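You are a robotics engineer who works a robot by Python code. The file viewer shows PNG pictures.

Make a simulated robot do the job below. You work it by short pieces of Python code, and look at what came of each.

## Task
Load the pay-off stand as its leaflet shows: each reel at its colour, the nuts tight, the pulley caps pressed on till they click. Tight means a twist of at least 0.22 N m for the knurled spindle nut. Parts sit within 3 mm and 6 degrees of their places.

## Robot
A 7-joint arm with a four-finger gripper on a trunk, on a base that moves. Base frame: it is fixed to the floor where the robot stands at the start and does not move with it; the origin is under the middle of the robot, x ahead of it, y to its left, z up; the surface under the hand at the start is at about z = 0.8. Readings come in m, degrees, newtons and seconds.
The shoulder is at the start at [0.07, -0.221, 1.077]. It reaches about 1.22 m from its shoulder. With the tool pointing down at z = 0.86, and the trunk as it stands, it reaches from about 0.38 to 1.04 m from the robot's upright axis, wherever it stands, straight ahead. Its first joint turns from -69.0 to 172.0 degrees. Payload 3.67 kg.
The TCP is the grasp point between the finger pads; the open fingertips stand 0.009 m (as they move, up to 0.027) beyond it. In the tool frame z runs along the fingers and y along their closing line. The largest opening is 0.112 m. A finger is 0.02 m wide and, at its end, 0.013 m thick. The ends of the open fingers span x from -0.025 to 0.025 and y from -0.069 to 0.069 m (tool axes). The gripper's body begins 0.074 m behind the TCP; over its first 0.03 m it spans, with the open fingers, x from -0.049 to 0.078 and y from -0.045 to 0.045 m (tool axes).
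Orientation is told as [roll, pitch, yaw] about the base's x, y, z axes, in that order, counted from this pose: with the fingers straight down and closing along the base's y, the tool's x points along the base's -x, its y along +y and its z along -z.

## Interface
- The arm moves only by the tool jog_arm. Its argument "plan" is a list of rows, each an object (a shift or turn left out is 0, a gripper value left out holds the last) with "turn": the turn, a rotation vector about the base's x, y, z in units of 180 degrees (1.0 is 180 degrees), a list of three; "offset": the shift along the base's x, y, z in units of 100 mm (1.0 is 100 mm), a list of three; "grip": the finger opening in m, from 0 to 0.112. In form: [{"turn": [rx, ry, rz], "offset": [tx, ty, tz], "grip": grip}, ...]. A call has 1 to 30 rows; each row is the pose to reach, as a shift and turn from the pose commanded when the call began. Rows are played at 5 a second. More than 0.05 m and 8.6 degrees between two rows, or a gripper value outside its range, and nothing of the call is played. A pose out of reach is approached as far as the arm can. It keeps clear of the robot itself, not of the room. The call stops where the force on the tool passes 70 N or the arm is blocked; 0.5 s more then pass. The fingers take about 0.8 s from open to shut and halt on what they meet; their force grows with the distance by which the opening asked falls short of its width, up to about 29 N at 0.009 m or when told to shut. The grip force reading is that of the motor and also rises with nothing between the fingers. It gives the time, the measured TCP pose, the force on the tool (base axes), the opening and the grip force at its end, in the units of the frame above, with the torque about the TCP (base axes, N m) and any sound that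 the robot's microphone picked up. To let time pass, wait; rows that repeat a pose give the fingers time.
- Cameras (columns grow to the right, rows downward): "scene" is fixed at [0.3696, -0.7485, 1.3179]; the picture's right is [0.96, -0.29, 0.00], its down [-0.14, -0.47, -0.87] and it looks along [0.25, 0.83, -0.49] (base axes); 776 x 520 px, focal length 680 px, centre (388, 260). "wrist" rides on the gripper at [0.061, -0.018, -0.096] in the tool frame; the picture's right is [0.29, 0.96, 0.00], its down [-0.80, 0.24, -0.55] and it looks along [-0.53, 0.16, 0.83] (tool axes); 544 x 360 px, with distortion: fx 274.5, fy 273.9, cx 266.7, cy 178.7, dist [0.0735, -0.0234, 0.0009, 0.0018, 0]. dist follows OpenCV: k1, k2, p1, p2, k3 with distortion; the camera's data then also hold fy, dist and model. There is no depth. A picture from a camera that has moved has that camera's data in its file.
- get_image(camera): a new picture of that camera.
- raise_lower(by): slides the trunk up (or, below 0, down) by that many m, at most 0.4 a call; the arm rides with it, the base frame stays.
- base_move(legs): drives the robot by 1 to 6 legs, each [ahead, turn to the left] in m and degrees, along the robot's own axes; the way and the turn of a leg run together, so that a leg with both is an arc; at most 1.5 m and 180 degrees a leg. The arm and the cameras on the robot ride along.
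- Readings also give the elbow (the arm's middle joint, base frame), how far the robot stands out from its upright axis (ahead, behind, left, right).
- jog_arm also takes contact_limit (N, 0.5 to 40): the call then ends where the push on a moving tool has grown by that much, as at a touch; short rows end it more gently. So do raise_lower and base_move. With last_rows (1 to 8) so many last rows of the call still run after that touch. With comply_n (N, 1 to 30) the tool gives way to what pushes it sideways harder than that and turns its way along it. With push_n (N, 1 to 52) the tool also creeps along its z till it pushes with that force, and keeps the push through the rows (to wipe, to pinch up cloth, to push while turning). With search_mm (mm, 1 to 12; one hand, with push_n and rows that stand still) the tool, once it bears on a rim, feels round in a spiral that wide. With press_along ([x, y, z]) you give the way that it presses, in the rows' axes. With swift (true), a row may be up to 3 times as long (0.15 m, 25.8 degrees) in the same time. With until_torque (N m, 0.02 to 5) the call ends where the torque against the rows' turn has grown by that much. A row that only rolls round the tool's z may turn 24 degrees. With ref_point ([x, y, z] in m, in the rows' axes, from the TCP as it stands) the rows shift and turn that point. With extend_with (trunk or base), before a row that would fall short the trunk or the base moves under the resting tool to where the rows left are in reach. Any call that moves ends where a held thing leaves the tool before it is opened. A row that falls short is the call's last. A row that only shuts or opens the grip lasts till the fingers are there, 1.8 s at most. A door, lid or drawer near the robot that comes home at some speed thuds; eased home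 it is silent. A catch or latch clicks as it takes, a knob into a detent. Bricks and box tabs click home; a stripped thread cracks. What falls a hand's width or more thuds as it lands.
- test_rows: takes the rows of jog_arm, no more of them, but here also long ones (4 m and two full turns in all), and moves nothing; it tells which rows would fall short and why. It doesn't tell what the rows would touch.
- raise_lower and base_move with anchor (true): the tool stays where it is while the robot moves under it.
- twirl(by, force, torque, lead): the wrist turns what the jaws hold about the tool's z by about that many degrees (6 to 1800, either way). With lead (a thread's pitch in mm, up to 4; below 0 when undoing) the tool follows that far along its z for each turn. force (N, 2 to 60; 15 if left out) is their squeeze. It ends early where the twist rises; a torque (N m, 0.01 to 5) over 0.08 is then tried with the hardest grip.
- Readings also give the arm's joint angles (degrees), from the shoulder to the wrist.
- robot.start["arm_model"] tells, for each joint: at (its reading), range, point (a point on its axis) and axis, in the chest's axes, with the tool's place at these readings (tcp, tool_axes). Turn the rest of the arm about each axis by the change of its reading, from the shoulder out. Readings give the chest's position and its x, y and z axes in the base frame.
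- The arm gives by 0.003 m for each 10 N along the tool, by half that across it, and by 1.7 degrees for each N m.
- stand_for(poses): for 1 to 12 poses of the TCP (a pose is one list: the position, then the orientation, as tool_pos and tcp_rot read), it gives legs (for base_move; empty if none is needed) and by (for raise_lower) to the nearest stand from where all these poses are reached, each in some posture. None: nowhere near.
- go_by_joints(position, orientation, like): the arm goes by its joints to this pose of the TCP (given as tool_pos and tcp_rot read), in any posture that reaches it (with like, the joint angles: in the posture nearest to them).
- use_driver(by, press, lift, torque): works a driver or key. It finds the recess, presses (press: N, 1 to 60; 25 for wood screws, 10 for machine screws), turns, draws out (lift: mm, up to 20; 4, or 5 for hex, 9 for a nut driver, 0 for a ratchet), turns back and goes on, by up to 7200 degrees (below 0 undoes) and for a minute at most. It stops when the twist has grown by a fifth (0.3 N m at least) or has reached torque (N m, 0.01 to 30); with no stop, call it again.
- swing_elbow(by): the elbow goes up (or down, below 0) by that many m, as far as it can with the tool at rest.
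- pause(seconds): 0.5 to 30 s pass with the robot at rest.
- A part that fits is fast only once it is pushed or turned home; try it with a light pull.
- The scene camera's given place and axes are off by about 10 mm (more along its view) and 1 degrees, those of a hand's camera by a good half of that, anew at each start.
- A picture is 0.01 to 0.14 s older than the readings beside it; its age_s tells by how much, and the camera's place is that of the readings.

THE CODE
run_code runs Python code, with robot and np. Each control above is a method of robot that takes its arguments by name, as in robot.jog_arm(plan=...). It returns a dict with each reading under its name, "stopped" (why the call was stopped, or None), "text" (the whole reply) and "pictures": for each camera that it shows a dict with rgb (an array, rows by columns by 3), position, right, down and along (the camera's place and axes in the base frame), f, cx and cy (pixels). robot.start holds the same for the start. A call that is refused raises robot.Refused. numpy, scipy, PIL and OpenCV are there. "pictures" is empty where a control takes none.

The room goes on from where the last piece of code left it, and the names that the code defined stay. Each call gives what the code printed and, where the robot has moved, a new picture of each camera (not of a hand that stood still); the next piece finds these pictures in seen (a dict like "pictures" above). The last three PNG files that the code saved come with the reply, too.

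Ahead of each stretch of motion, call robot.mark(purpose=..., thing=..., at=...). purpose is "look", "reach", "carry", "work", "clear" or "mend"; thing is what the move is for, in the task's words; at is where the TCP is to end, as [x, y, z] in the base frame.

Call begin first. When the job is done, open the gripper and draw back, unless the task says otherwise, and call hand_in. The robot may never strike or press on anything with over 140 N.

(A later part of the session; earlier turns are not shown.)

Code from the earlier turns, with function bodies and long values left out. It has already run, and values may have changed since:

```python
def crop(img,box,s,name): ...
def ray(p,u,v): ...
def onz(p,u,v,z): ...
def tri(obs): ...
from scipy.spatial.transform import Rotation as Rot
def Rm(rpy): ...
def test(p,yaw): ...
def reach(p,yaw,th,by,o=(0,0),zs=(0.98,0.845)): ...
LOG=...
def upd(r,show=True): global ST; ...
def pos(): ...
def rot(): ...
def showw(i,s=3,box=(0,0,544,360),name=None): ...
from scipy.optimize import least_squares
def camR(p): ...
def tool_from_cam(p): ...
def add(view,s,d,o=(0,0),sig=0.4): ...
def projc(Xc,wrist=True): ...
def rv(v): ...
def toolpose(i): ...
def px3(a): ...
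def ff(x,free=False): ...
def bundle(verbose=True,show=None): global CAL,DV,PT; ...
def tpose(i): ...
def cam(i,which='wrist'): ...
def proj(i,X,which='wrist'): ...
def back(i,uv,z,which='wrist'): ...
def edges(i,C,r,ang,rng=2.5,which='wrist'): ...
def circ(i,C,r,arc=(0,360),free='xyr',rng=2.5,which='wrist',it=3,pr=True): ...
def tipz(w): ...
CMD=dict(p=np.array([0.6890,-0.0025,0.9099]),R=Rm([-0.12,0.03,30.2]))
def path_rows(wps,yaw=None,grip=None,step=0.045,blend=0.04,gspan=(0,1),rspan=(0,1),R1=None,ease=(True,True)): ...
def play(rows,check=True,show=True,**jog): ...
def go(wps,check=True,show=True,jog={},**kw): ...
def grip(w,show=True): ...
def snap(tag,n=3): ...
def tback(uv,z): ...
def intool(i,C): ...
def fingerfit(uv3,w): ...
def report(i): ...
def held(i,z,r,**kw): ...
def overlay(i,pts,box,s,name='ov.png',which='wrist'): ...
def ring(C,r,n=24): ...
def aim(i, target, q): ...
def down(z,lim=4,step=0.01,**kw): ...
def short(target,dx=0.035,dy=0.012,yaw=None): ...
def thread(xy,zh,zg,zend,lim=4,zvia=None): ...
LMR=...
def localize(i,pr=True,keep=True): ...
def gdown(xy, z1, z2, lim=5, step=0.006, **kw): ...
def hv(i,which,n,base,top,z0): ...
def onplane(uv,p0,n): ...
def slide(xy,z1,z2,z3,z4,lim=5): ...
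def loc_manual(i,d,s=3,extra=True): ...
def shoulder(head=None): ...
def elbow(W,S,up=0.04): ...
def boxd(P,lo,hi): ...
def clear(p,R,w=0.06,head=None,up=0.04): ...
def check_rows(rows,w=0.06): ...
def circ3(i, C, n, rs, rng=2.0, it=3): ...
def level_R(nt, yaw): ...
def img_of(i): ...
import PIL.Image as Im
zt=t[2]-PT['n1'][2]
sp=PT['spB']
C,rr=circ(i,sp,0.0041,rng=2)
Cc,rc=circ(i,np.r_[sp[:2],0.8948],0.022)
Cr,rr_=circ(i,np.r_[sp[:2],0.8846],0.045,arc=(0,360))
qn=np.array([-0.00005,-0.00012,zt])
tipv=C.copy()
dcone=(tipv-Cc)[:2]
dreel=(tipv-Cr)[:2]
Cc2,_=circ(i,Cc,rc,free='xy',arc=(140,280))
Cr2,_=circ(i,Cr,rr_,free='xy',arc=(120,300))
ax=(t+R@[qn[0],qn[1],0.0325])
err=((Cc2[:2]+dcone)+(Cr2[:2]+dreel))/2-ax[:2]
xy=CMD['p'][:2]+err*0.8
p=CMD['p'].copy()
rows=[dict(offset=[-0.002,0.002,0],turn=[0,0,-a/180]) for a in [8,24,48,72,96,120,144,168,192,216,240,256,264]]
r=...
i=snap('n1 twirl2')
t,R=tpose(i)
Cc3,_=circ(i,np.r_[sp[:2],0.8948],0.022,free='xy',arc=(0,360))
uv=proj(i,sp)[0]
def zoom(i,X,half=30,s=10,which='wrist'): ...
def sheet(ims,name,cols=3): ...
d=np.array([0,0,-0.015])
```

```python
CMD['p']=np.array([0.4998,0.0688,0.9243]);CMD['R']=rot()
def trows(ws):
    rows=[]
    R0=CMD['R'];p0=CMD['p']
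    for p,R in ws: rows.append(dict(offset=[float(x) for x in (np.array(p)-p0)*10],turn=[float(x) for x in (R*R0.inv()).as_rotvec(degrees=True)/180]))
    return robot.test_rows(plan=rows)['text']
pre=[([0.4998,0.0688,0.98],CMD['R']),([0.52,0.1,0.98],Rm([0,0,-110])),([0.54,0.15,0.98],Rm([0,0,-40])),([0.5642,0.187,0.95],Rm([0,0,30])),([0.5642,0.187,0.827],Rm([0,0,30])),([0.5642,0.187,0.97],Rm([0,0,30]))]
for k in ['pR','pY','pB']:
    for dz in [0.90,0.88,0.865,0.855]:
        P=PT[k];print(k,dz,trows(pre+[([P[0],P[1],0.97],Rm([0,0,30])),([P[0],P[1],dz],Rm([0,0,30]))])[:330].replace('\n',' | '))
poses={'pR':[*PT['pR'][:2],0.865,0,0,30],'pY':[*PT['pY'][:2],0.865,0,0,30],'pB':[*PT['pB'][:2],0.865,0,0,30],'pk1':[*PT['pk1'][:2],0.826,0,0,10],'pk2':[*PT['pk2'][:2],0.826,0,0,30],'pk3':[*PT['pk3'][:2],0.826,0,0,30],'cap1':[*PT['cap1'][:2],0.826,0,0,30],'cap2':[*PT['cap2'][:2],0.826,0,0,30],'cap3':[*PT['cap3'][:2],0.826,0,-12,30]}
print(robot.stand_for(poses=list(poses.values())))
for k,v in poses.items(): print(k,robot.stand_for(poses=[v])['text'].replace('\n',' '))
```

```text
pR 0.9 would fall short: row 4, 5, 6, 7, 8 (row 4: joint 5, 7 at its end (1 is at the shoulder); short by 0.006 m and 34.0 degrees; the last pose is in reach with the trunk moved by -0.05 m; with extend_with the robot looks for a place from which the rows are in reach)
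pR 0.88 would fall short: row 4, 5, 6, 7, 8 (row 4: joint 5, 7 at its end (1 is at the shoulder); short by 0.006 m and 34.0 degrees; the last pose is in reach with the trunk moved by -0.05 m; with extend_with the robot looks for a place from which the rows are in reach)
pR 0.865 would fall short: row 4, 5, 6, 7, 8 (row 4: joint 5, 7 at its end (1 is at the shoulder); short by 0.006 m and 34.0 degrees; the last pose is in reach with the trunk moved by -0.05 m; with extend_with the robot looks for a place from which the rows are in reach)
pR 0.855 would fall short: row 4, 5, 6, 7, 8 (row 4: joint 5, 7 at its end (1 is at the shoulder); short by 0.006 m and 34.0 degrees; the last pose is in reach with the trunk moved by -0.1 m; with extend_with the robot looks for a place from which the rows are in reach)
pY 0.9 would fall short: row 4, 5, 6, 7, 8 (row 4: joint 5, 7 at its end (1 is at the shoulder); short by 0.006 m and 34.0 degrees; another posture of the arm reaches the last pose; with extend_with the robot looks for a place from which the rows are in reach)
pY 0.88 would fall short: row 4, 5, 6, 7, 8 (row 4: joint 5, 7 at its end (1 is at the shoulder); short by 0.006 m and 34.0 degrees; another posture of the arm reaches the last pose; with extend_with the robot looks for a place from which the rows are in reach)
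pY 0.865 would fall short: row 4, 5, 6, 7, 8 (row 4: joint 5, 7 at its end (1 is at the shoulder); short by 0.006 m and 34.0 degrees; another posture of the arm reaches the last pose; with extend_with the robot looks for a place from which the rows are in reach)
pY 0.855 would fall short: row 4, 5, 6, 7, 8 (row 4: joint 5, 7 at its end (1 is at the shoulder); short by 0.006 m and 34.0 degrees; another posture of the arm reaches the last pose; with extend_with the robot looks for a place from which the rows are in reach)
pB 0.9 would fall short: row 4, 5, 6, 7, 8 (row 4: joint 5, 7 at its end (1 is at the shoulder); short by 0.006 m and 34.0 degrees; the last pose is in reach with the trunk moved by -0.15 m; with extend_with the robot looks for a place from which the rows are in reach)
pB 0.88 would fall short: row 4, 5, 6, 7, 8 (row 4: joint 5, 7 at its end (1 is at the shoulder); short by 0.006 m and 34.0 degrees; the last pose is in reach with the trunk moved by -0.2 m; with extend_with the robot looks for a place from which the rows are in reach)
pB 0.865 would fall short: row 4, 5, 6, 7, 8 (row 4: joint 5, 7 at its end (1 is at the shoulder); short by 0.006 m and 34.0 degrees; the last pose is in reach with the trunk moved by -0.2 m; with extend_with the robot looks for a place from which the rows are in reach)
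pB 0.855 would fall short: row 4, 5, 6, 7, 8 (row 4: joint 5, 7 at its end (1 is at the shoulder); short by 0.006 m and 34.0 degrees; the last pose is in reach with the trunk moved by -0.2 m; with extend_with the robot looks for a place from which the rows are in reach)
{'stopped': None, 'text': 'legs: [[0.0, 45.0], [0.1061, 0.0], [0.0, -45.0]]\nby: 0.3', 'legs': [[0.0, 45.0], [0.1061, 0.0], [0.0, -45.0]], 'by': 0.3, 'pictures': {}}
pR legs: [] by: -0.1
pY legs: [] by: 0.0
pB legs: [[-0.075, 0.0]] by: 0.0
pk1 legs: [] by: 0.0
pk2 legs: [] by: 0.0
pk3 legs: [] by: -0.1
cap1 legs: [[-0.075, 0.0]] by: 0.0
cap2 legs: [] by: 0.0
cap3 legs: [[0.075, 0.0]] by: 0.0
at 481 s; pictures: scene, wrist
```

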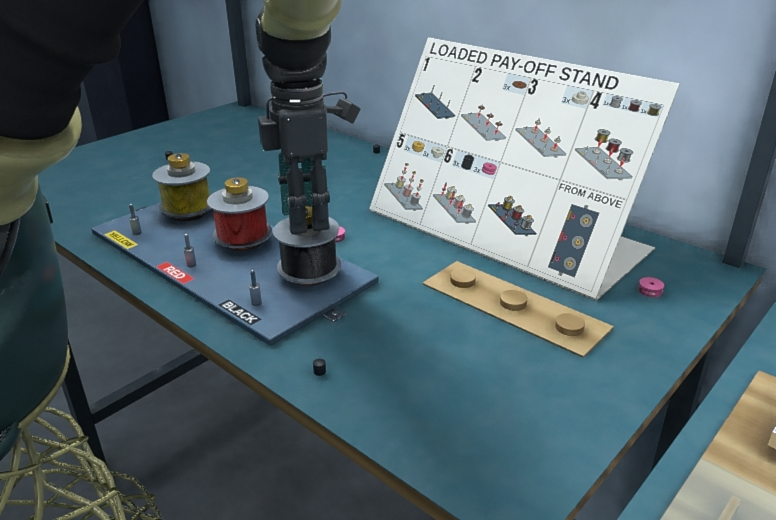

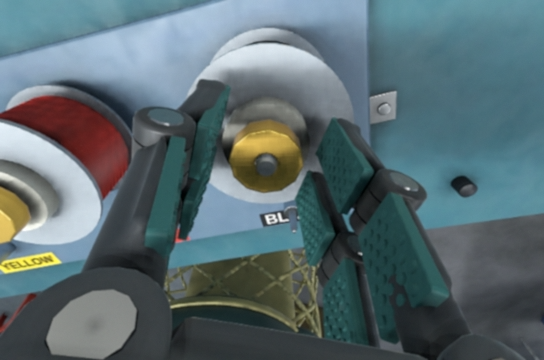

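```python
def trows2(ws):
    p0=CMD['p'];y0=CMD['R'].as_euler('xyz',degrees=True)[2]
    rows=[dict(offset=[float(x) for x in (np.array(p)-p0)*10],turn=[0,0,float((y-y0)/180)]) for p,y in ws]
    return robot.test_rows(plan=rows)['text']
print(CMD['R'].as_euler('xyz',degrees=True))
pre=[([0.4998,0.0688,0.98],-179),([0.52,0.1,0.98],-130),([0.53,0.13,0.98],-80),([0.54,0.15,0.98],-30),([0.55,0.17,0.98],-5),([0.56,0.18,0.98],5),([0.5642,0.187,0.95],30),([0.5642,0.187,0.827],30),([0.5642,0.187,0.97],30)]
print(trows2(pre))
for k in ['pR','pY','pB']:
    for dz in [0.90,0.88,0.865,0.855]:
        P=PT[k];print(k,dz,trows2(pre+[([P[0],P[1],0.97],30),([P[0],P[1],dz],30)])[:330].replace('\n',' | '))
```

```text
[  -0.4   -0.7 -179.2]
every row is in reach
pR 0.9 would fall short: row 11 (row 11: joint 4 at its end (1 is at the shoulder); short by 0.012 m and 0.0 degrees; the last pose is in reach with the trunk moved by -0.05 m; with extend_with the robot looks for a place from which the rows are in reach)
pR 0.88 would fall short: row 11 (row 11: joint 4 at its end (1 is at the shoulder); short by 0.034 m and 0.0 degrees; the last pose is in reach with the trunk moved by -0.05 m; with extend_with the robot looks for a place from which the rows are in reach)
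pR 0.865 would fall short: row 11 (row 11: joint 4 at its end (1 is at the shoulder); short by 0.047 m and 0.0 degrees; the last pose is in reach with the trunk moved by -0.1 m; with extend_with the robot looks for a place from which the rows are in reach)
pR 0.855 would fall short: row 11 (row 11: joint 4 at its end (1 is at the shoulder); short by 0.058 m and 0.0 degrees; the last pose is in reach with the trunk moved by -0.1 m; with extend_with the robot looks for a place from which the rows are in reach)
pY 0.9 every row is in reach
pY 0.88 every row is in reach
pY 0.865 every row is in reach
pY 0.855 every row is in reach
pB 0.9 would fall short: row 10, 11 (row 10: joint 4 at its end (1 is at the shoulder); short by 0.035 m and 0.0 degrees; the last pose is in reach with the trunk moved by -0.15 m; with extend_with the robot looks for a place from which the rows are in reach)
pB 0.88 would fall short: row 10, 11 (row 10: joint 4 at its end (1 is at the shoulder); short by 0.035 m and 0.0 degrees; the last pose is in reach with the trunk moved by -0.2 m; with extend_with the robot looks for a place from which the rows are in reach)
pB 0.865 would fall short: row 10, 11 (row 10: joint 4 at its end (1 is at the shoulder); short by 0.035 m and 0.0 degrees; the last pose is in reach with the trunk moved by -0.2 m; with extend_with the robot looks for a place from which the rows are in reach)
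pB 0.855 would fall short: row 10, 11 (row 10: joint 4 at its end (1 is at the shoulder); short by 0.035 m and 0.0 degrees; the last pose is in reach with the trunk moved by -0.2 m; with extend_with the robot looks for a place from which the rows are in reach)
at 481 s; pictures: scene, wrist
```

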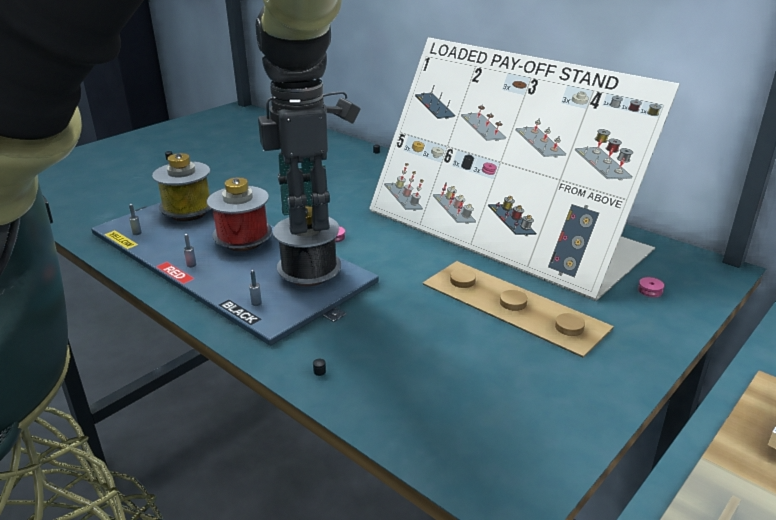

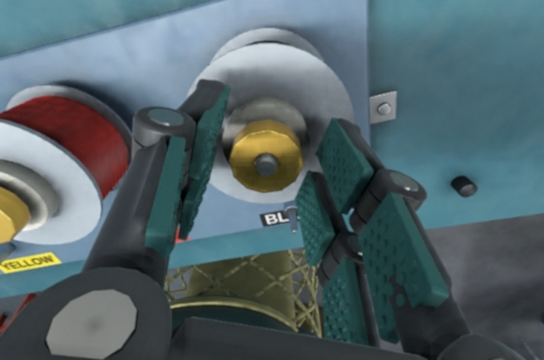

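```python
LMR.pop('spB',None)
pk=PT['pk2'];p=CMD['p'].copy();R0=CMD['R']
pts=np.array([p,[p[0],p[1],0.968],[pk[0],pk[1],0.968],[pk[0],pk[1],0.882]])
def poly(pts,blend=0.025):
    dense=[pts[0]]
    for k in range(1,len(pts)-1):
        a,b,c=pts[k-1],pts[k],pts[k+1];la,lc=np.linalg.norm(b-a),np.linalg.norm(c-b);r=min(blend,la*0.5,lc*0.5)
        A=b+(a-b)/la*r;Cc_=b+(c-b)/lc*r
        for t in np.linspace(0,1,12): dense.append((1-t)**2*A+2*t*(1-t)*b+t*t*Cc_)
    dense.append(pts[-1]);dense=np.array(dense);s=np.r_[0,np.cumsum(np.linalg.norm(np.diff(dense,axis=0),axis=1))]
    return lambda u: np.array([np.interp(u*s[-1],s,dense[:,j]) for j in range(3)]),s[-1]
f,L=poly(pts)
n=28
v=np.r_[1.2,1.8,1.4,np.ones(n-6),1.0,0.8,0.4];u=np.cumsum(v)/v.sum()
w=np.r_[0,4,np.full(n-3,8.1),3];a=np.cumsum(w)/w.sum()*209.2
y0=-179.2;tilt=(Rm([0,0,y0])*R0.inv()).as_rotvec()
rows=[]
for k in range(n):
    Rk=Rot.from_rotvec([0,0,a[k]],degrees=True)*Rot.from_rotvec(tilt*min(1,k/6))
    rv_=Rk.as_rotvec(degrees=True)
    if a[k]>90 and rv_[2]<0: an=np.linalg.norm(rv_);rv_=-rv_/an*(360-an)
    rows.append(dict(offset=[float(x) for x in (f(u[k])-p)*10],turn=[float(x) for x in rv_/180],**({'grip':0.048} if k==8 else {})))
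for x in rows: print((p+np.array(x['offset'])/10).round(3),(np.array(x['turn'])*180).round(1))
check_rows(rows,0.05);print(robot.test_rows(plan=rows)['text'])
```

```text
[0.5   0.069 0.935] [0. 0. 0.]
[0.5   0.069 0.95 ] [-0.1 -0.1  4. ]
[0.502 0.073 0.961] [-0.1 -0.2 12.1]
[0.505 0.079 0.966] [-0.1 -0.4 20.2]
[0.509 0.086 0.968] [-0.1 -0.5 28.3]
[0.513 0.094 0.968] [-0.1 -0.7 36.3]
[0.517 0.101 0.968] [-0.1 -0.8 44.4]
[0.522 0.109 0.968] [-0.  -0.8 52.5]
[0.526 0.116 0.968] [ 0.  -0.8 60.6]
[0.53  0.124 0.968] [ 0.1 -0.9 68.7]
[0.534 0.132 0.968] [ 0.1 -0.9 76.8]
[0.538 0.139 0.968] [ 0.2 -0.9 84.9]
[0.542 0.147 0.968] [ 0.3 -0.9 93. ]
[0.546 0.154 0.968] [  0.3  -0.9 101.1]
[0.551 0.162 0.968] [  0.4  -0.8 109.1]
[0.555 0.169 0.968] [  0.5  -0.8 117.2]
[0.559 0.177 0.965] [  0.6  -0.8 125.3]
[0.562 0.183 0.96 ] [  0.6  -0.8 133.4]
[0.564 0.186 0.953] [  0.7  -0.8 141.5]
[0.564 0.187 0.944] [  0.8  -0.8 149.6]
[0.564 0.187 0.935] [  0.9  -0.7 157.7]
[0.564 0.187 0.927] [  1.   -0.7 165.8]
[0.564 0.187 0.918] [  1.   -0.6 173.8]
[0.564 0.187 0.91 ] [  1.1  -0.6 181.9]
[0.564 0.187 0.901] [  1.2  -0.5 190. ]
[0.564 0.187 0.892] [  1.3  -0.5 198.1]
[0.564 0.187 0.885] [  1.4  -0.4 206.2]
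[0.564 0.187 0.882] [  1.5  -0.4 209.2]
min clearance arm, grip, wall [0.196 0.094 0.284]
every row is in reach
at 481 s; pictures: scene, wrist
```

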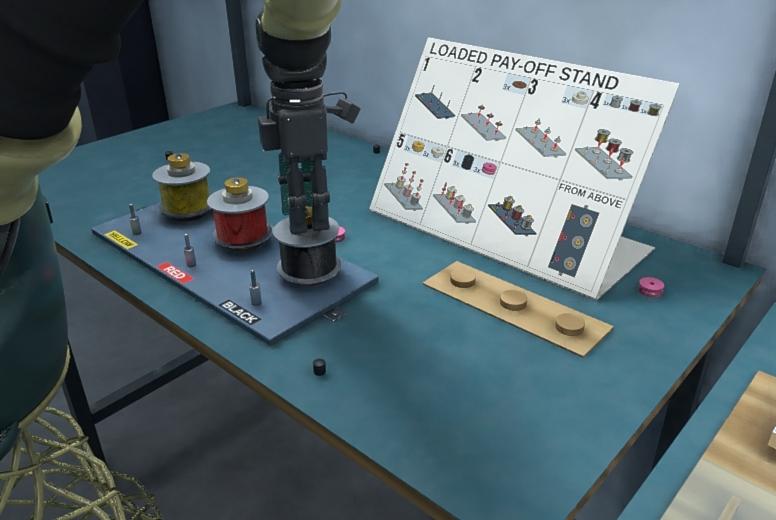

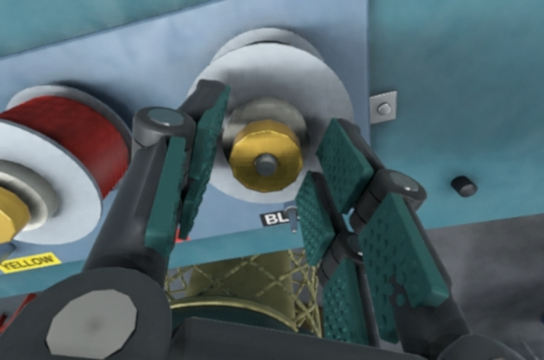

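```python
robot.mark(purpose='reach',thing='pulley',at=[pk[0],pk[1],0.827])
r=play(rows,False,True);print(CMD['p'],CMD['R'].as_euler('xyz',degrees=True),r.get('elbow'))
i=snap('pk2 hover');localize(i)
C,rr=circ(i,pk,0.016)
C2,rr2=circ(i,pk,0.00265,rng=1.6)
print(intool(i,C2))
# bottom flange height from an oblique earlier view
for j,arc in [(102,(0,360)),(94,(0,360))]:
    Cj,rj=circ(j,pk,0.016)
    ims=[]
print(clear(np.array([pk[0],pk[1],0.826]),Rm([0,0,30]),0.048))
Cj,rj=circ(102,pk,0.016);uv=proj(102,Cj)[0]
overlay(102,np.r_[ring(Cj,rj),ring(Cj-[0,0,0.010],rj),ring(Cj-[0,0,0.0132],rj)],(int(uv[0])-40,int(uv[1])-40,int(uv[0])+40,int(uv[1])+40),11)
```

```text
t 487.3 pos [0.5641, 0.187, 0.8818] rot [0.5, 0.1, 30.1] F [-0.5, 0.7, 0.4] T [0.0, 0.0, -0.01] w 0.0479 ff 0.1  
   > joints allow a turn about the tool's z of: [320.0, -60.0]
   read-cmd mm [-0.1  0.  -0.2]
[0.564203   0.18697784 0.882     ] [ 0.  0. 30.] [0.6324, -0.267, 1.2608]
loc 111 ['pk2'] maxres px 0.06
111 vis-cmd [ 0.3  -0.24  0.42] read-cmd [-0.1   0.02 -0.2 ] cam-cmd [0.28 0.2  1.11] rot [ 0.42  0.1  30.15]
  view 111 C [0.5642 0.187  0.8107] dia 32.23 inl 70 med 0.09
  view 111 C [0.5642 0.187  0.8107] dia 6.42 inl 72 med 0.1
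[ 2.04445921e-05 -1.26235615e-04  7.17528919e-02]
  view 102 C [0.5638 0.1886 0.8107] dia 32.34 inl 72 med 0.06
  view 94 C [0.5629 0.1873 0.8107] dia 32.58 inl 50 med 0.08
{'arm': np.float64(0.168), 'grip': np.float64(0.078), 'wall': np.float64(0.301), 'low': np.float64(0.799), 'E': [0.66, -0.28, 1.1]}
  view 102 C [0.5638 0.1886 0.8107] dia 32.34 inl 72 med 0.06
at 487 s; pictures: scene, wrist, ov.png
```

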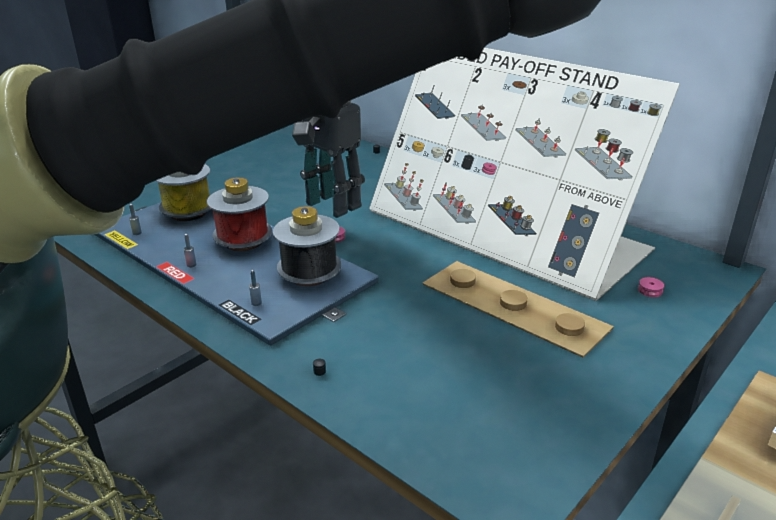

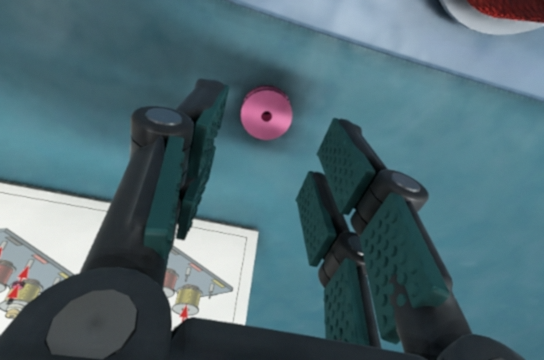

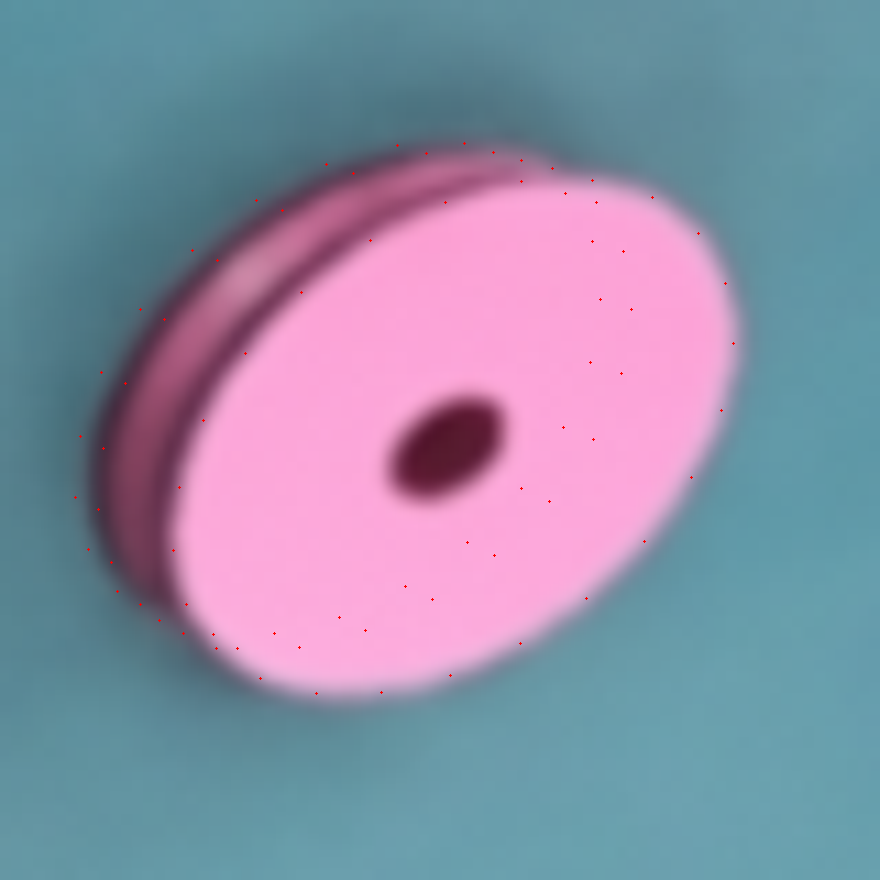

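```python
PT['pk2'][:2]=(C[:2]+C2[:2])/2
xy=aim(i,PT['pk2'],np.array([0,0,0.02]));print(xy)
r=go([[xy[0],xy[1],0.86],[xy[0],xy[1],0.8282]],step=0.022,blend=0.01)
r=grip(0.0)
LMR.pop('pk2')
i=snap('pk2 held')
t,R=tpose(i);zt=t[2]-PT['pk2'][2];print(t,zt)
q=held(i,zt,0.0032,rng=2);q2=held(i,zt,0.0161)
uv=proj(i,t+R@q)[0]
overlay(i,np.r_[ring(t+R@q,0.0032),ring(t+R@q2,0.0161)],(int(uv[0])-90,int(uv[1])-80,int(uv[0])+90,int(uv[1])+60),5)
```

```text
[0.56400186 0.1871257 ]
t 488.7 pos [0.5652, 0.1864, 0.828] rot [0.4, 0.0, 29.9] F [0.0, 0.2, 0.1] T [0.0, 0.04, -0.04] w 0.0479 ff 0.0  
   > joints allow a turn about the tool's z of: [320.0, -60.0]
   read-cmd mm [ 1.2 -0.7 -0.2]
t 489.7 pos [0.5647, 0.1862, 0.8277] rot [-0.1, 0.2, 30.0] F [1.0, -1.3, 1.3] T [0.04, -0.03, 0.03] w 0.0297 ff 28.0  
   > mean force: [0.23, 0.1, 0.53]
   > joints allow a turn about the tool's z of: [320.0, -60.0]
   read-cmd mm [ 0.7 -0.9 -0.5]
[0.56497207 0.18654634 0.82860354] 0.01793778482222108
held [-0.61 -0.08 17.94] dia 6.59
held [-6.500e-01  1.000e-02  1.794e+01] dia 32.21
at 490 s; pictures: scene, wrist, ov.png
```

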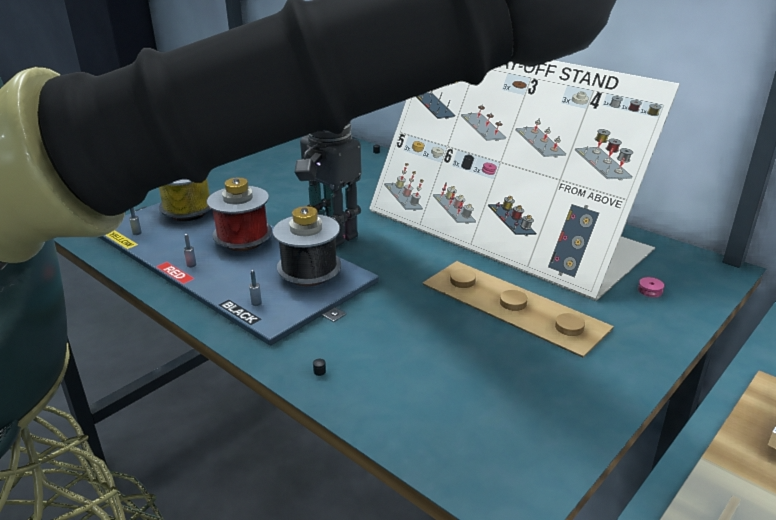

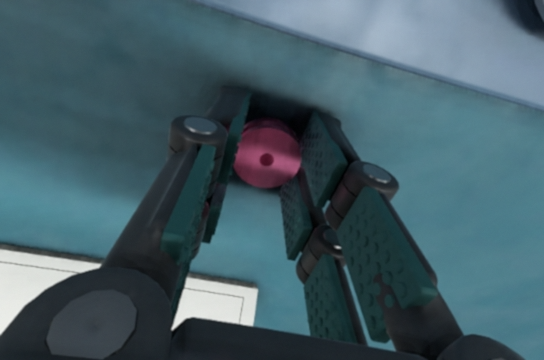

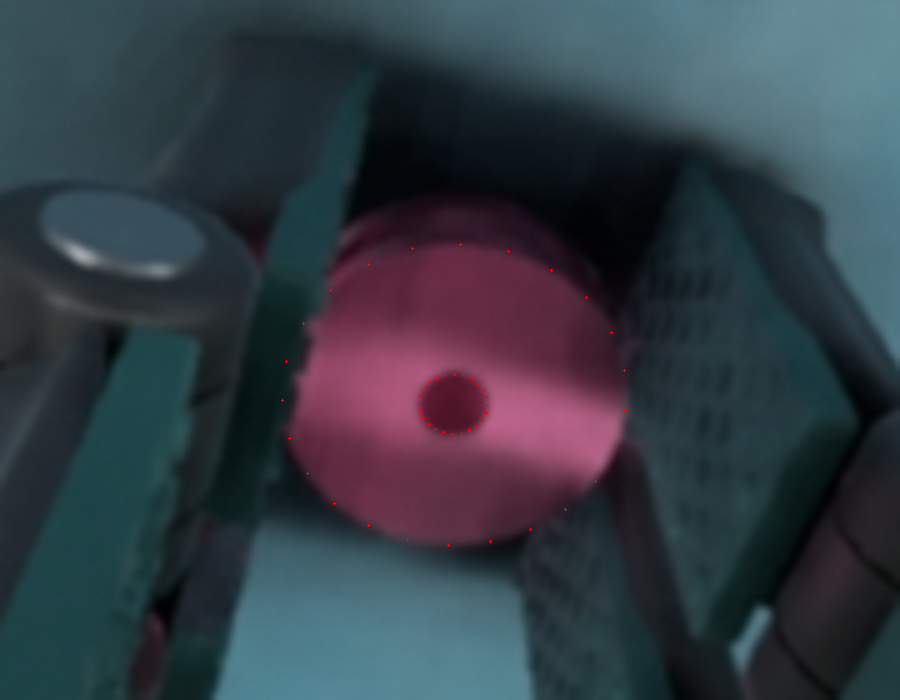

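```python
po=PT['pY']
robot.mark(purpose='carry',thing='pulley',at=[po[0],po[1],0.869])
s=short(po,0.014,0.004)
p=CMD['p']
rows=path_rows([[p[0],p[1],0.968],[s[0],s[1],0.968],[s[0],s[1],0.922]],yaw=30,blend=0.04)
for x in rows: print((CMD['p']+np.array(x['offset'])/10).round(3))
check_rows(rows,0.035)
r=play(rows,True,True)
i=snap('pk2 short',5)
q=held(i,zt,0.0032,rng=2);q2=held(i,zt,0.0161)
uv=proj(i,po)[0];print(uv)
overlay(i,np.r_[ring(po,0.00125),ring(np.r_[po[:2],0.84],0.0063),ring(np.r_[po[:2],0.8096],0.0063)],(int(uv[0])-35,int(uv[1])-50,int(uv[0])+35,int(uv[1])+25),12)
```

```text
[0.564 0.187 0.845]
[0.564 0.187 0.876]
[0.564 0.187 0.917]
[0.556 0.19  0.956]
[0.52  0.202 0.968]
[0.48  0.214 0.968]
[0.441 0.227 0.968]
[0.402 0.24  0.968]
[0.363 0.253 0.968]
[0.323 0.266 0.968]
[0.286 0.278 0.959]
[0.279 0.28  0.934]
[0.279 0.28  0.922]
min clearance arm, grip, wall [0.178 0.081 0.301]
t 492.8 pos [0.2778, 0.278, 0.9223] rot [0.1, 0.0, 30.1] F [-0.7, -0.4, -0.5] T [0.02, 0.03, 0.03] w 0.0297 ff 27.7  
   > joints allow a turn about the tool's z of: [290.0, -100.0]
   read-cmd mm [-1.  -2.3  0.3]
held [-0.7  -0.09 17.94] dia 6.54
held [-0.78 -0.06 17.94] dia 32.19
[280.93827266 104.98042511]
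at 493 s; pictures: scene, wrist, ov.png
```

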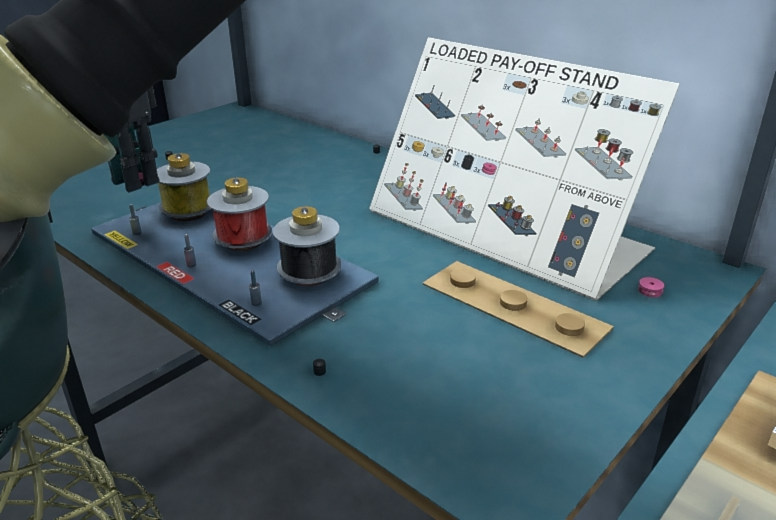

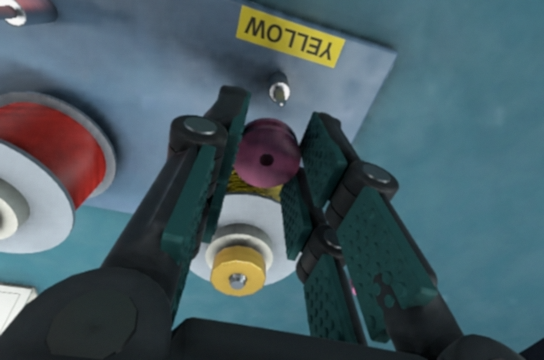

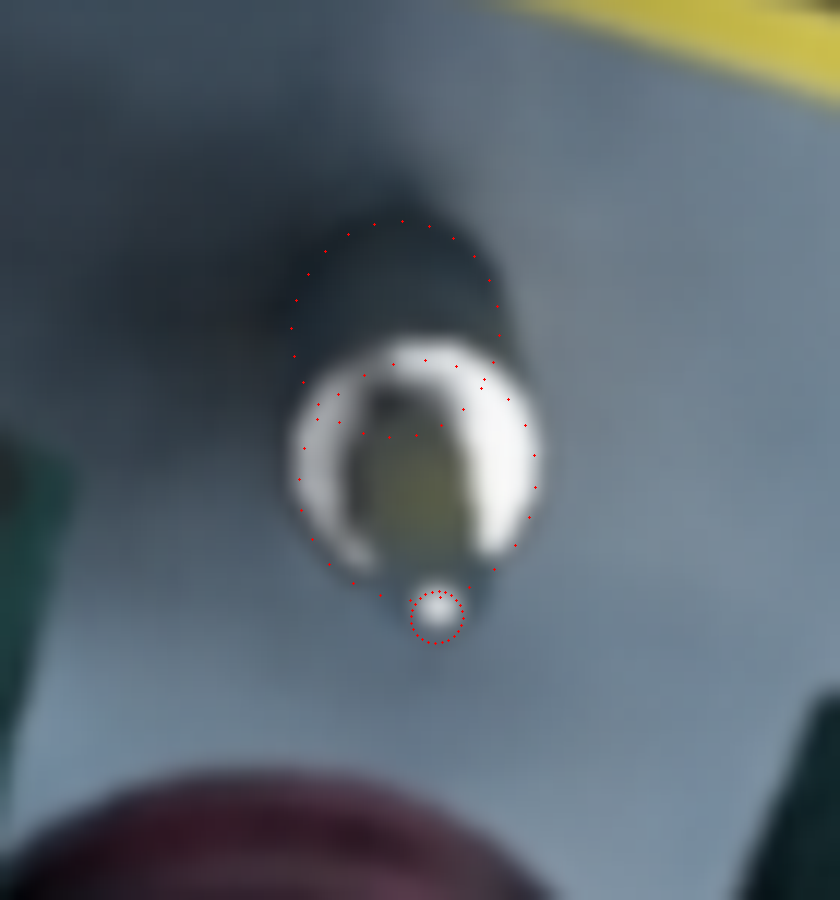

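```python
import cv2
def dot(i,uv,r=2.2,which='wrist'):
    g=LOG[i][which]['rgb'].astype(float).mean(2);uv=np.array(uv,float)
    x0,y0=int(round(uv[0])),int(round(uv[1]))
    ys,xs=np.mgrid[y0-6:y0+7,x0-6:x0+7];G=g[ys,xs]
    for _ in range(5):
        m=np.hypot(xs-uv[0],ys-uv[1])<=r+0.5
        base=np.median(G[(np.hypot(xs-uv[0],ys-uv[1])<=r+1.5)&~m]);wt=np.clip(G-base-0.25*(G[m].max()-base),0,None)*m
        uv=np.array([(wt*xs).sum(),(wt*ys).sum()])/wt.sum()
    return uv
iY=i
uvY=dot(i,proj(i,po)[0]+[0,-0.7]);print(uvY)
for z in (0.860,0.8613,0.863): print(z,back(i,uvY[None],z)[0].round(4))
for z in (0.835,0.837,0.839): 
    circ(i,np.r_[po[:2],z],0.0065,arc=(120,300),rng=3)
# other views
for j,k in [(94,'pR'),(102,'pB')]:
    u=proj(j,PT[k])[0];u2=dot(j,u,2.0);print(j,k,u.round(2),u2.round(2))
    o,Rc=cam(j)
    for z in (0.860,0.8613,0.863): print('  ',z,back(j,u2[None],z)[0].round(4))
    t_,_=tpose(j)
    s_=PT['spY' if j==94 else 'spR'];print('  tool xy - spindle',((t_-s_)[:2]*1e3).round(2))
print([ (k,(PT['p'+k]-PT['sp'+k])[:2].round(4)) for k in 'YRB'])
Ct,rt=circ(iY,PT['spY'],0.0041,rng=2.5)
sheet([zoom(iY,PT['spY'],25,8),zoom(iY,PT['pR'],25,8)],'a.png',2)
```

```text
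[281.05087385 104.03979927]
0.86 [0.2645 0.2767 0.86  ]
0.8613 [0.2643 0.2763 0.8613]
0.863 [0.264  0.2759 0.863 ]
  view 113 C [0.2651 0.2772 0.835 ] dia 13.33 inl 72 med 0.09
  view 113 C [0.2648 0.2767 0.837 ] dia 13.2 inl 72 med 0.09
  view 113 C [0.2645 0.2762 0.839 ] dia 13.05 inl 72 med 0.09
94 pR [294.44 296.94] [292.89 297.49]
   0.86 [0.3394 0.1452 0.86  ]
   0.8613 [0.3396 0.1472 0.8613]
   0.863 [0.3397 0.1498 0.863 ]
  tool xy - spindle [-0.64  0.04]
102 pB [287.16 297.45] [286.38 297.81]
   0.86 [0.4177 0.0175 0.86  ]
   0.8613 [0.4178 0.0195 0.8613]
   0.863 [0.4179 0.0221 0.863 ]
  tool xy - spindle [0.1  1.14]
[('Y', array([-0.0805, -0.0489])), ('R', array([-0.0814, -0.0492])), ('B', array([-0.0813, -0.0484]))]
  view 113 C [0.3466 0.326  0.9142] dia 7.97 inl 57 med 0.08
at 493 s; pictures: a.png
```

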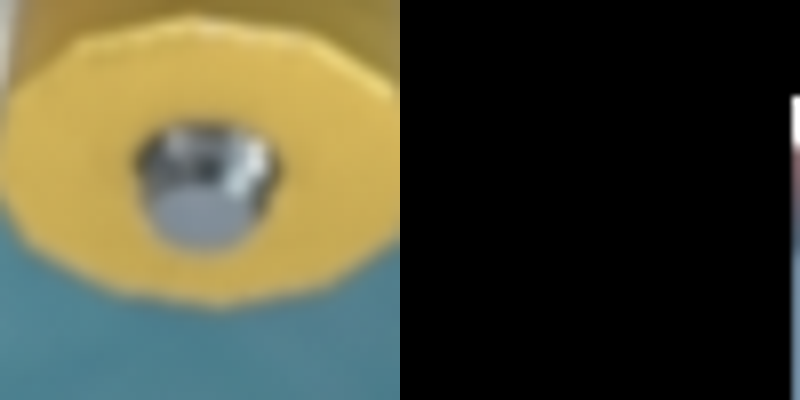

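```python
from scipy.ndimage import map_coordinates,gaussian_filter
def sample(i,X,which='wrist'):
    uv=proj(i,X,which);im=LOG[i][which]['rgb'].astype(float)
    ok=(uv[:,0]>2)&(uv[:,0]<im.shape[1]-3)&(uv[:,1]>2)&(uv[:,1]<im.shape[0]-3)
    return np.stack([map_coordinates(gaussian_filter(im[:,:,c],0.7),[uv[:,1],uv[:,0]],order=1,mode='nearest') for c in range(3)],1),ok
dirn=np.array([np.cos(np.radians(31)),np.sin(np.radians(31))]);dirt=np.array([-dirn[1],dirn[0]])
def reg(i0,i1,post,n=(-0.062,-0.026),t=(-0.04,0.04),z=0.8100):
    # shift d: a plate point X in view i0 shows at X+d in view i1
    N,T=np.meshgrid(np.arange(n[0],n[1],0.0006),np.arange(t[0],t[1],0.0006))
    X=np.c_[post[:2]+N.reshape(-1,1)*dirn+T.reshape(-1,1)*dirt,np.full(N.size,z)]
    A,ok0=sample(i0,X);_,ok1=sample(i1,X);m=ok0&ok1
    for sh in ([.002,.002,0],[-.002,-.002,0],[.002,-.002,0],[-.002,.002,0]): m&=sample(i1,X+sh)[1]
    X=X[m];A=A[m]
    def f(d):
        B,_=sample(i1,X+[d[0]*1e-3,d[1]*1e-3,0]);out=[]
        for c in range(3):
            M=np.c_[B[:,c],np.ones(len(B)),X[:,:2]-X[:,:2].mean(0)];out.append(M@np.linalg.lstsq(M,A[:,c],rcond=None)[0]-A[:,c])
        return np.concatenate(out)
    s=least_squares(f,np.array([0.01,0.01]),diff_step=None,x_scale=1,jac=lambda d:np.stack([(f(d+e)-f(d-e))/0.2 for e in np.eye(2)*0.1],1))
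    print('reg shift mm',s.x.round(2),'rms',np.sqrt(np.mean(s.fun**2)).round(1),'std',A.std(0).mean().round(1),'n',len(X));return s.x*1e-3
tipv=np.array([0.2644,0.2763,0.8613]);qn=np.array([-0.00074,-0.00008,0.029])
xy=aim(iY,tipv,qn);print(xy)
r=go([[xy[0],xy[1],0.908],[xy[0],xy[1],0.8965]],step=0.02,blend=0.01)
i=snap('pk2 hover post')
d=reg(iY,i,tipv)
t,R=tpose(i);ax=t+R@qn;err=tipv[:2]+d-ax[:2];print('axis',ax.round(4),'err mm',(err*1e3).round(2))
uv=proj(i,tipv)[0]
overlay(i,np.r_[ring(np.r_[tipv[:2]+d,0.8388],0.0065),ring(np.r_[tipv[:2]+d,0.8096],0.0065)],(int(uv[0])-50,int(uv[1])-70,int(uv[0])+50,int(uv[1])+30),8)
```

```text
[0.26443367 0.27746658]
t 493.8 pos [0.2625, 0.2765, 0.8965] rot [0.1, 0.0, 29.9] F [0.1, 0.6, -0.7] T [-0.01, -0.02, 0.0] w 0.0297 ff 28.1  
   > joints allow a turn about the tool's z of: [290.0, -100.0]
   read-cmd mm [-1.9 -1.   0. ]
reg shift mm [-0.61  0.9 ] rms 8.5 std 39.4 n 5064
axis [0.2637 0.2776 0.8675] err mm [ 0.05 -0.39]
at 494 s; pictures: scene, wrist, ov.png
```

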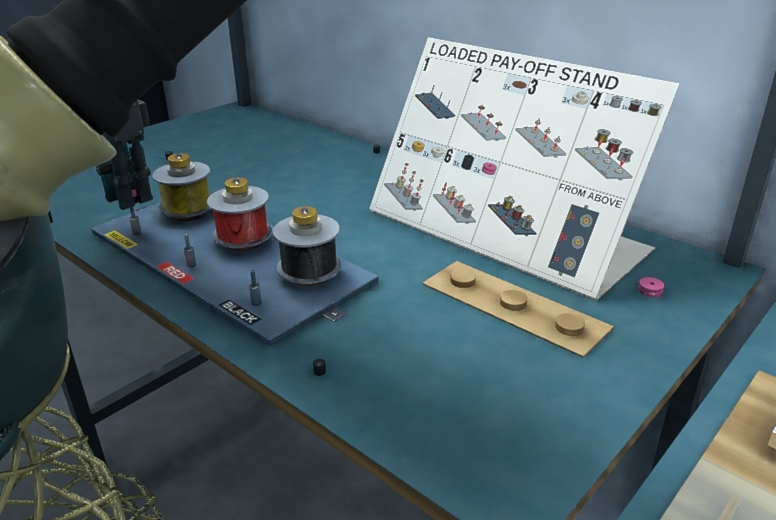

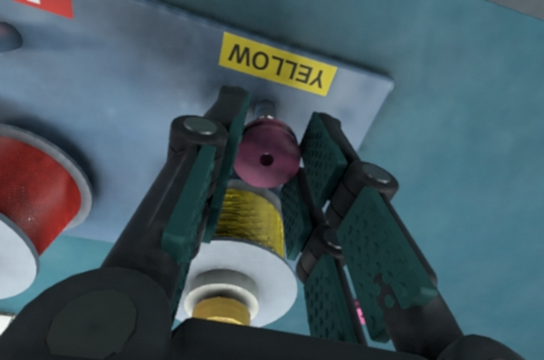

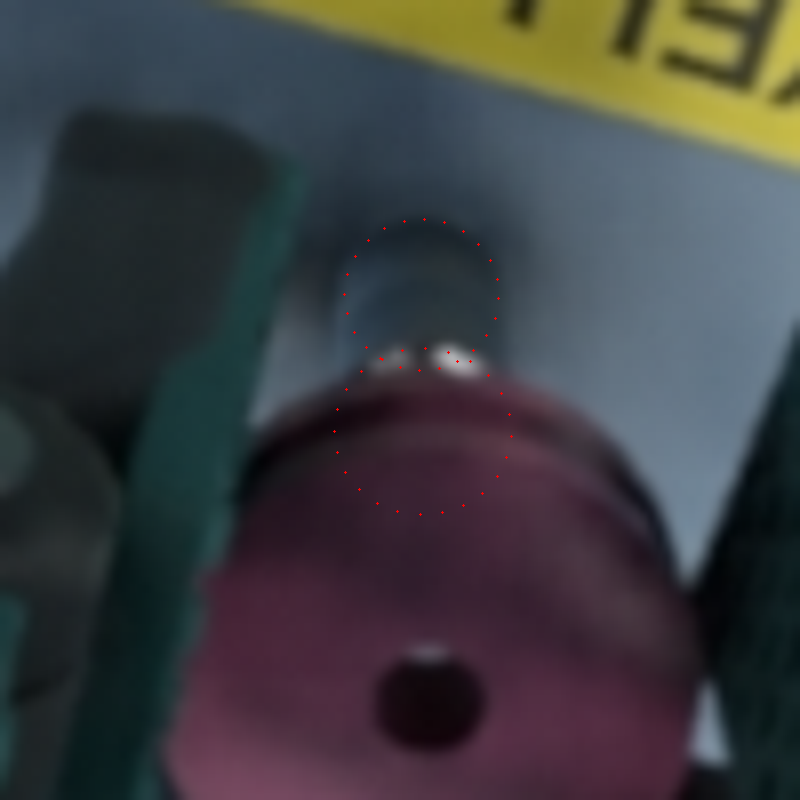

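```python
def lower(err,zs,lim=4,**kw):
    xy=CMD['p'][:2]+err;p=CMD['p'].copy()
    rows=[dict(offset=[float((xy[0]-p[0])*10),float((xy[1]-p[1])*10),float((z-p[2])*10)]) for z in zs]
    r=upd(robot.jog_arm(plan=rows,contact_limit=lim,**kw))
    CMD['p']=np.array([xy[0],xy[1],zs[-1] if not r['stopped'] else pos()[2]-r['force'][2]*0.0003+0.0003]);return r
r=lower(err*0.8,[0.893,0.889,0.885,0.880,0.875,0.871,0.868,0.866,0.864],4)
i=snap('pk2 on post');t,R=tpose(i);print(t)
q=held(i,zt,0.0032,rng=2);q2=held(i,zt,0.0161)
crop(img_of(i),(190,80,350,220),5,'c.png')
```

```text
t 496.1 pos [0.2644, 0.2752, 0.8669] rot [0.2, 0.0, 29.9] F [-1.0, 0.3, 0.9] T [0.0, 0.03, 0.01] w 0.0297 ff 28.8 STOP stopped in row 9: the force on the tool changed by as much as was asked; the commanded pose now lies on the row's line, as far along as the tool got
   > joints allow a turn about the tool's z of: [220.0, -100.0]
   > stopped in row 9: the force on the tool changed by as much as was asked; the commanded pose now lies on the row's line, as far along as the tool got
[0.26436564 0.27548385 0.86746582]
held [-0.17  0.21 17.94] dia 6.21
held [-0.77 -0.03 17.94] dia 32.07
at 496 s; pictures: scene, wrist, c.png
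```

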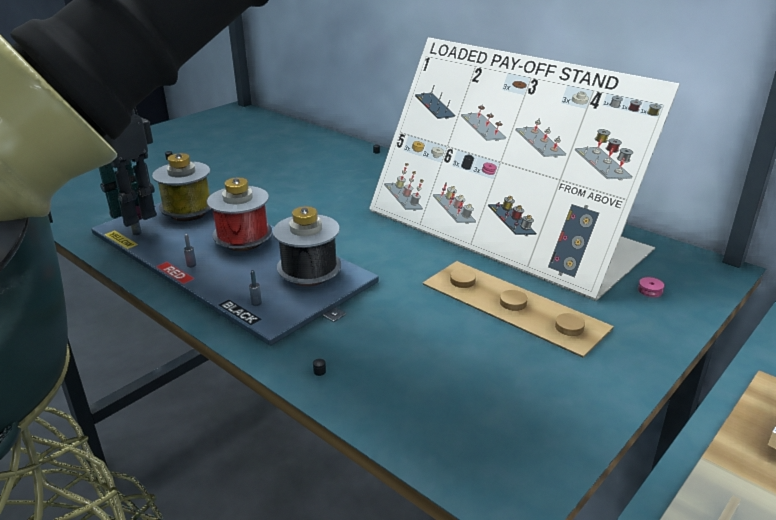

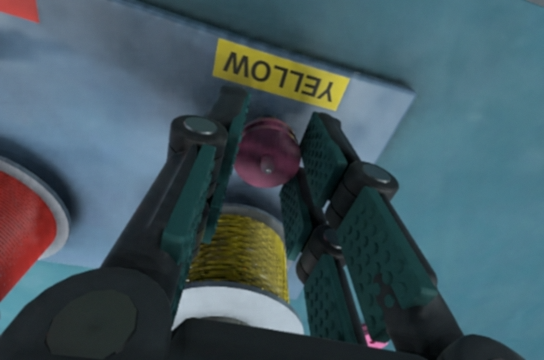

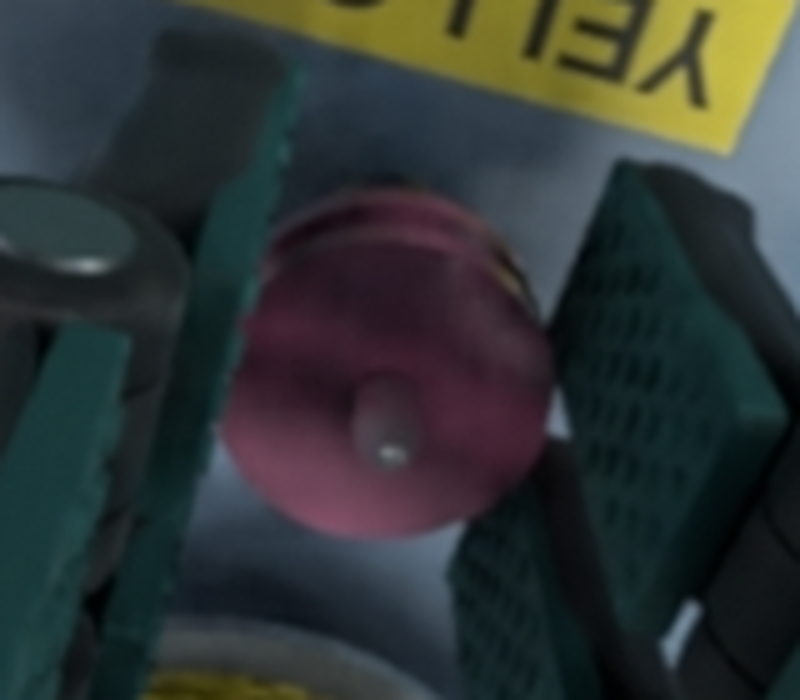

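```python
iYseat=i
cp=PT['cap2'];p=CMD['p'].copy()
rows=path_rows([[p[0],p[1],0.955],[cp[0],cp[1],0.955],[cp[0]+0.004,cp[1]+0.001,0.878]],yaw=30,grip=0.036,gspan=(0.35,1),blend=0.035)
for x in rows: print((CMD['p']+np.array(x['offset'])/10).round(3))
check_rows(rows,0.045);tx=robot.test_rows(plan=rows+[dict(offset=[float(v) for v in (np.r_[cp[:2],0.827]-p)*10])])['text'];print(tx)
assert tx.startswith('every')
robot.mark(purpose='clear',thing='pulley',at=[p[0],p[1],0.95])
r=grip(0.046)
robot.mark(purpose='reach',thing='pulley cap',at=[cp[0],cp[1],0.83])
r=play(rows,False,True)
i=snap('cap2 hover',5);localize(i)
C,rr=circ(i,cp,0.0065,arc=(-70,130),rng=3)
uv=proj(i,cp)[0];print(uv,intool(i,C))
overlay(i,np.r_[ring(C,rr),ring(C-[0,0,0.0125],rr)],(int(uv[0])-30,int(uv[1])-35,int(uv[0])+30,int(uv[1])+25),12)
```

```text
[0.264 0.277 0.884]
[0.264 0.277 0.917]
[0.268 0.296 0.953]
[0.275 0.339 0.955]
[0.282 0.382 0.955]
[0.289 0.425 0.955]
[0.296 0.468 0.955]
[0.303 0.511 0.955]
[0.31  0.554 0.955]
[0.317 0.596 0.953]
[0.322 0.618 0.919]
[0.323 0.618 0.891]
[0.324 0.618 0.878]
min clearance arm, grip, wall [0.209 0.341 0.284]
every row is in reach
t 496.7 pos [0.2646, 0.2751, 0.8667] rot [0.2, 0.0, 29.9] F [0.0, -0.4, 0.5] T [-0.01, 0.03, 0.01] w 0.0457 ff 0.1  
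   > mean force: [-0.34, -0.48, -0.07]
   > joints allow a turn about the tool's z of: [220.0, -100.0]
   read-cmd mm [ 0.1 -2.1 -0.2]
t 499.7 pos [0.3238, 0.6171, 0.8787] rot [0.2, 0.0, 30.0] F [-0.6, -0.1, -0.1] T [0.0, -0.01, 0.01] w 0.0356 ff 0.0  
   > joints allow a turn about the tool's z of: [80.0, -80.0]
   read-cmd mm [-0.2 -1.   0.7]
no landmarks
  view 116 C [0.3205 0.6173 0.812 ] dia 15.6 inl 65 med 0.1
[270.40674796 115.23457341] [0.00248328 0.00157403 0.0670044 ]
at 500 s; pictures: scene, wrist, ov.png
```

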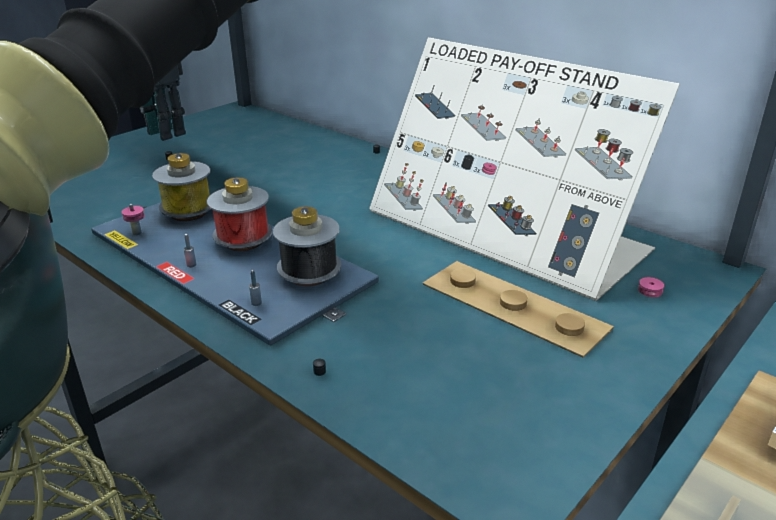

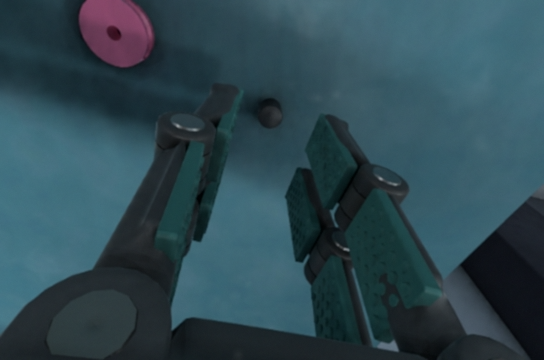

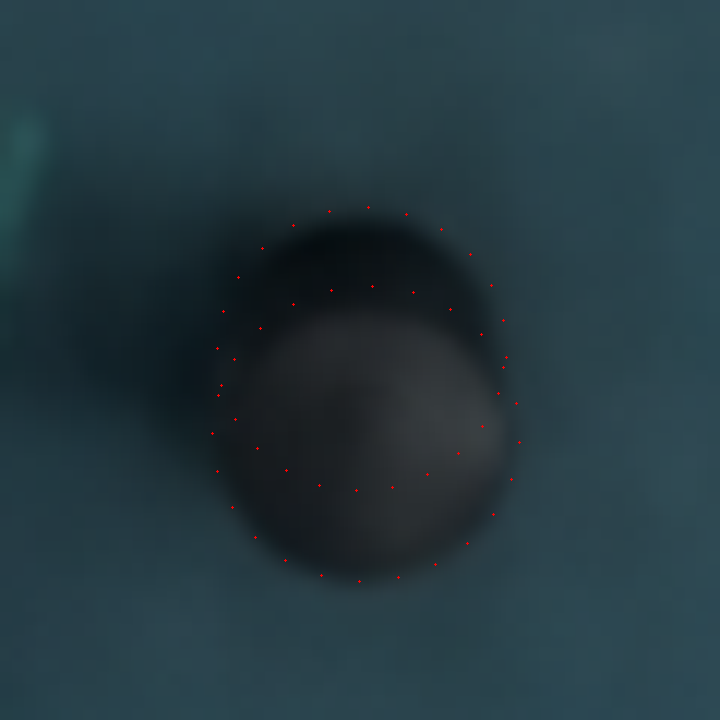

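```python
def capfit(i,C,pr=True):
    C=np.array(C,float)
    C1,r1=circ(i,C,0.0072,free='xyr',rng=1.8,pr=pr)
    return C1,r1
C1,r1=capfit(i,C+np.r_[dirn*0.0006,0])
C1b,_=circ(i,C1,0.0072,free='xy',rng=1.5)
uv=proj(i,cp)[0]
im=np.clip(LOG[i]['wrist']['rgb'].astype(float)*2.8,0,255).astype(np.uint8)
b=(int(uv[0])-20,int(uv[1])-25,int(uv[0])+20,int(uv[1])+18);s_=18
I=Im.fromarray(im).crop(b).resize((40*s_,43*s_),Im.BICUBIC)
from PIL import ImageDraw
D=ImageDraw.Draw(I)
for X in np.r_[ring(C1,r1),ring(C1-[0,0,0.0125],r1)]:
    u=(proj(i,X)[0]-b[:2]+0.5)*s_;D.ellipse([u[0]-2,u[1]-2,u[0]+2,u[1]+2],fill='red')
I.save('a.png')
print(intool(i,C1))
Cp,rp=circ(i,PT['pk3'],0.0161,rng=4);Cp2,rp2=circ(i,Cp,0.0032,rng=2)
```

```text
view 116 C [0.3211 0.6177 0.812 ] dia 14.39 inl 53 med 0.11
  view 116 C [0.3211 0.6177 0.812 ] dia 14.4 inl 54 med 0.12
[0.00173902 0.00163392 0.06700352]
  view 116 C [0.3498 0.5306 0.8106] dia 32.17 inl 55 med 0.07
  view 116 C [0.3497 0.5306 0.8106] dia 6.67 inl 72 med 0.06
at 500 s; pictures: a.png
```

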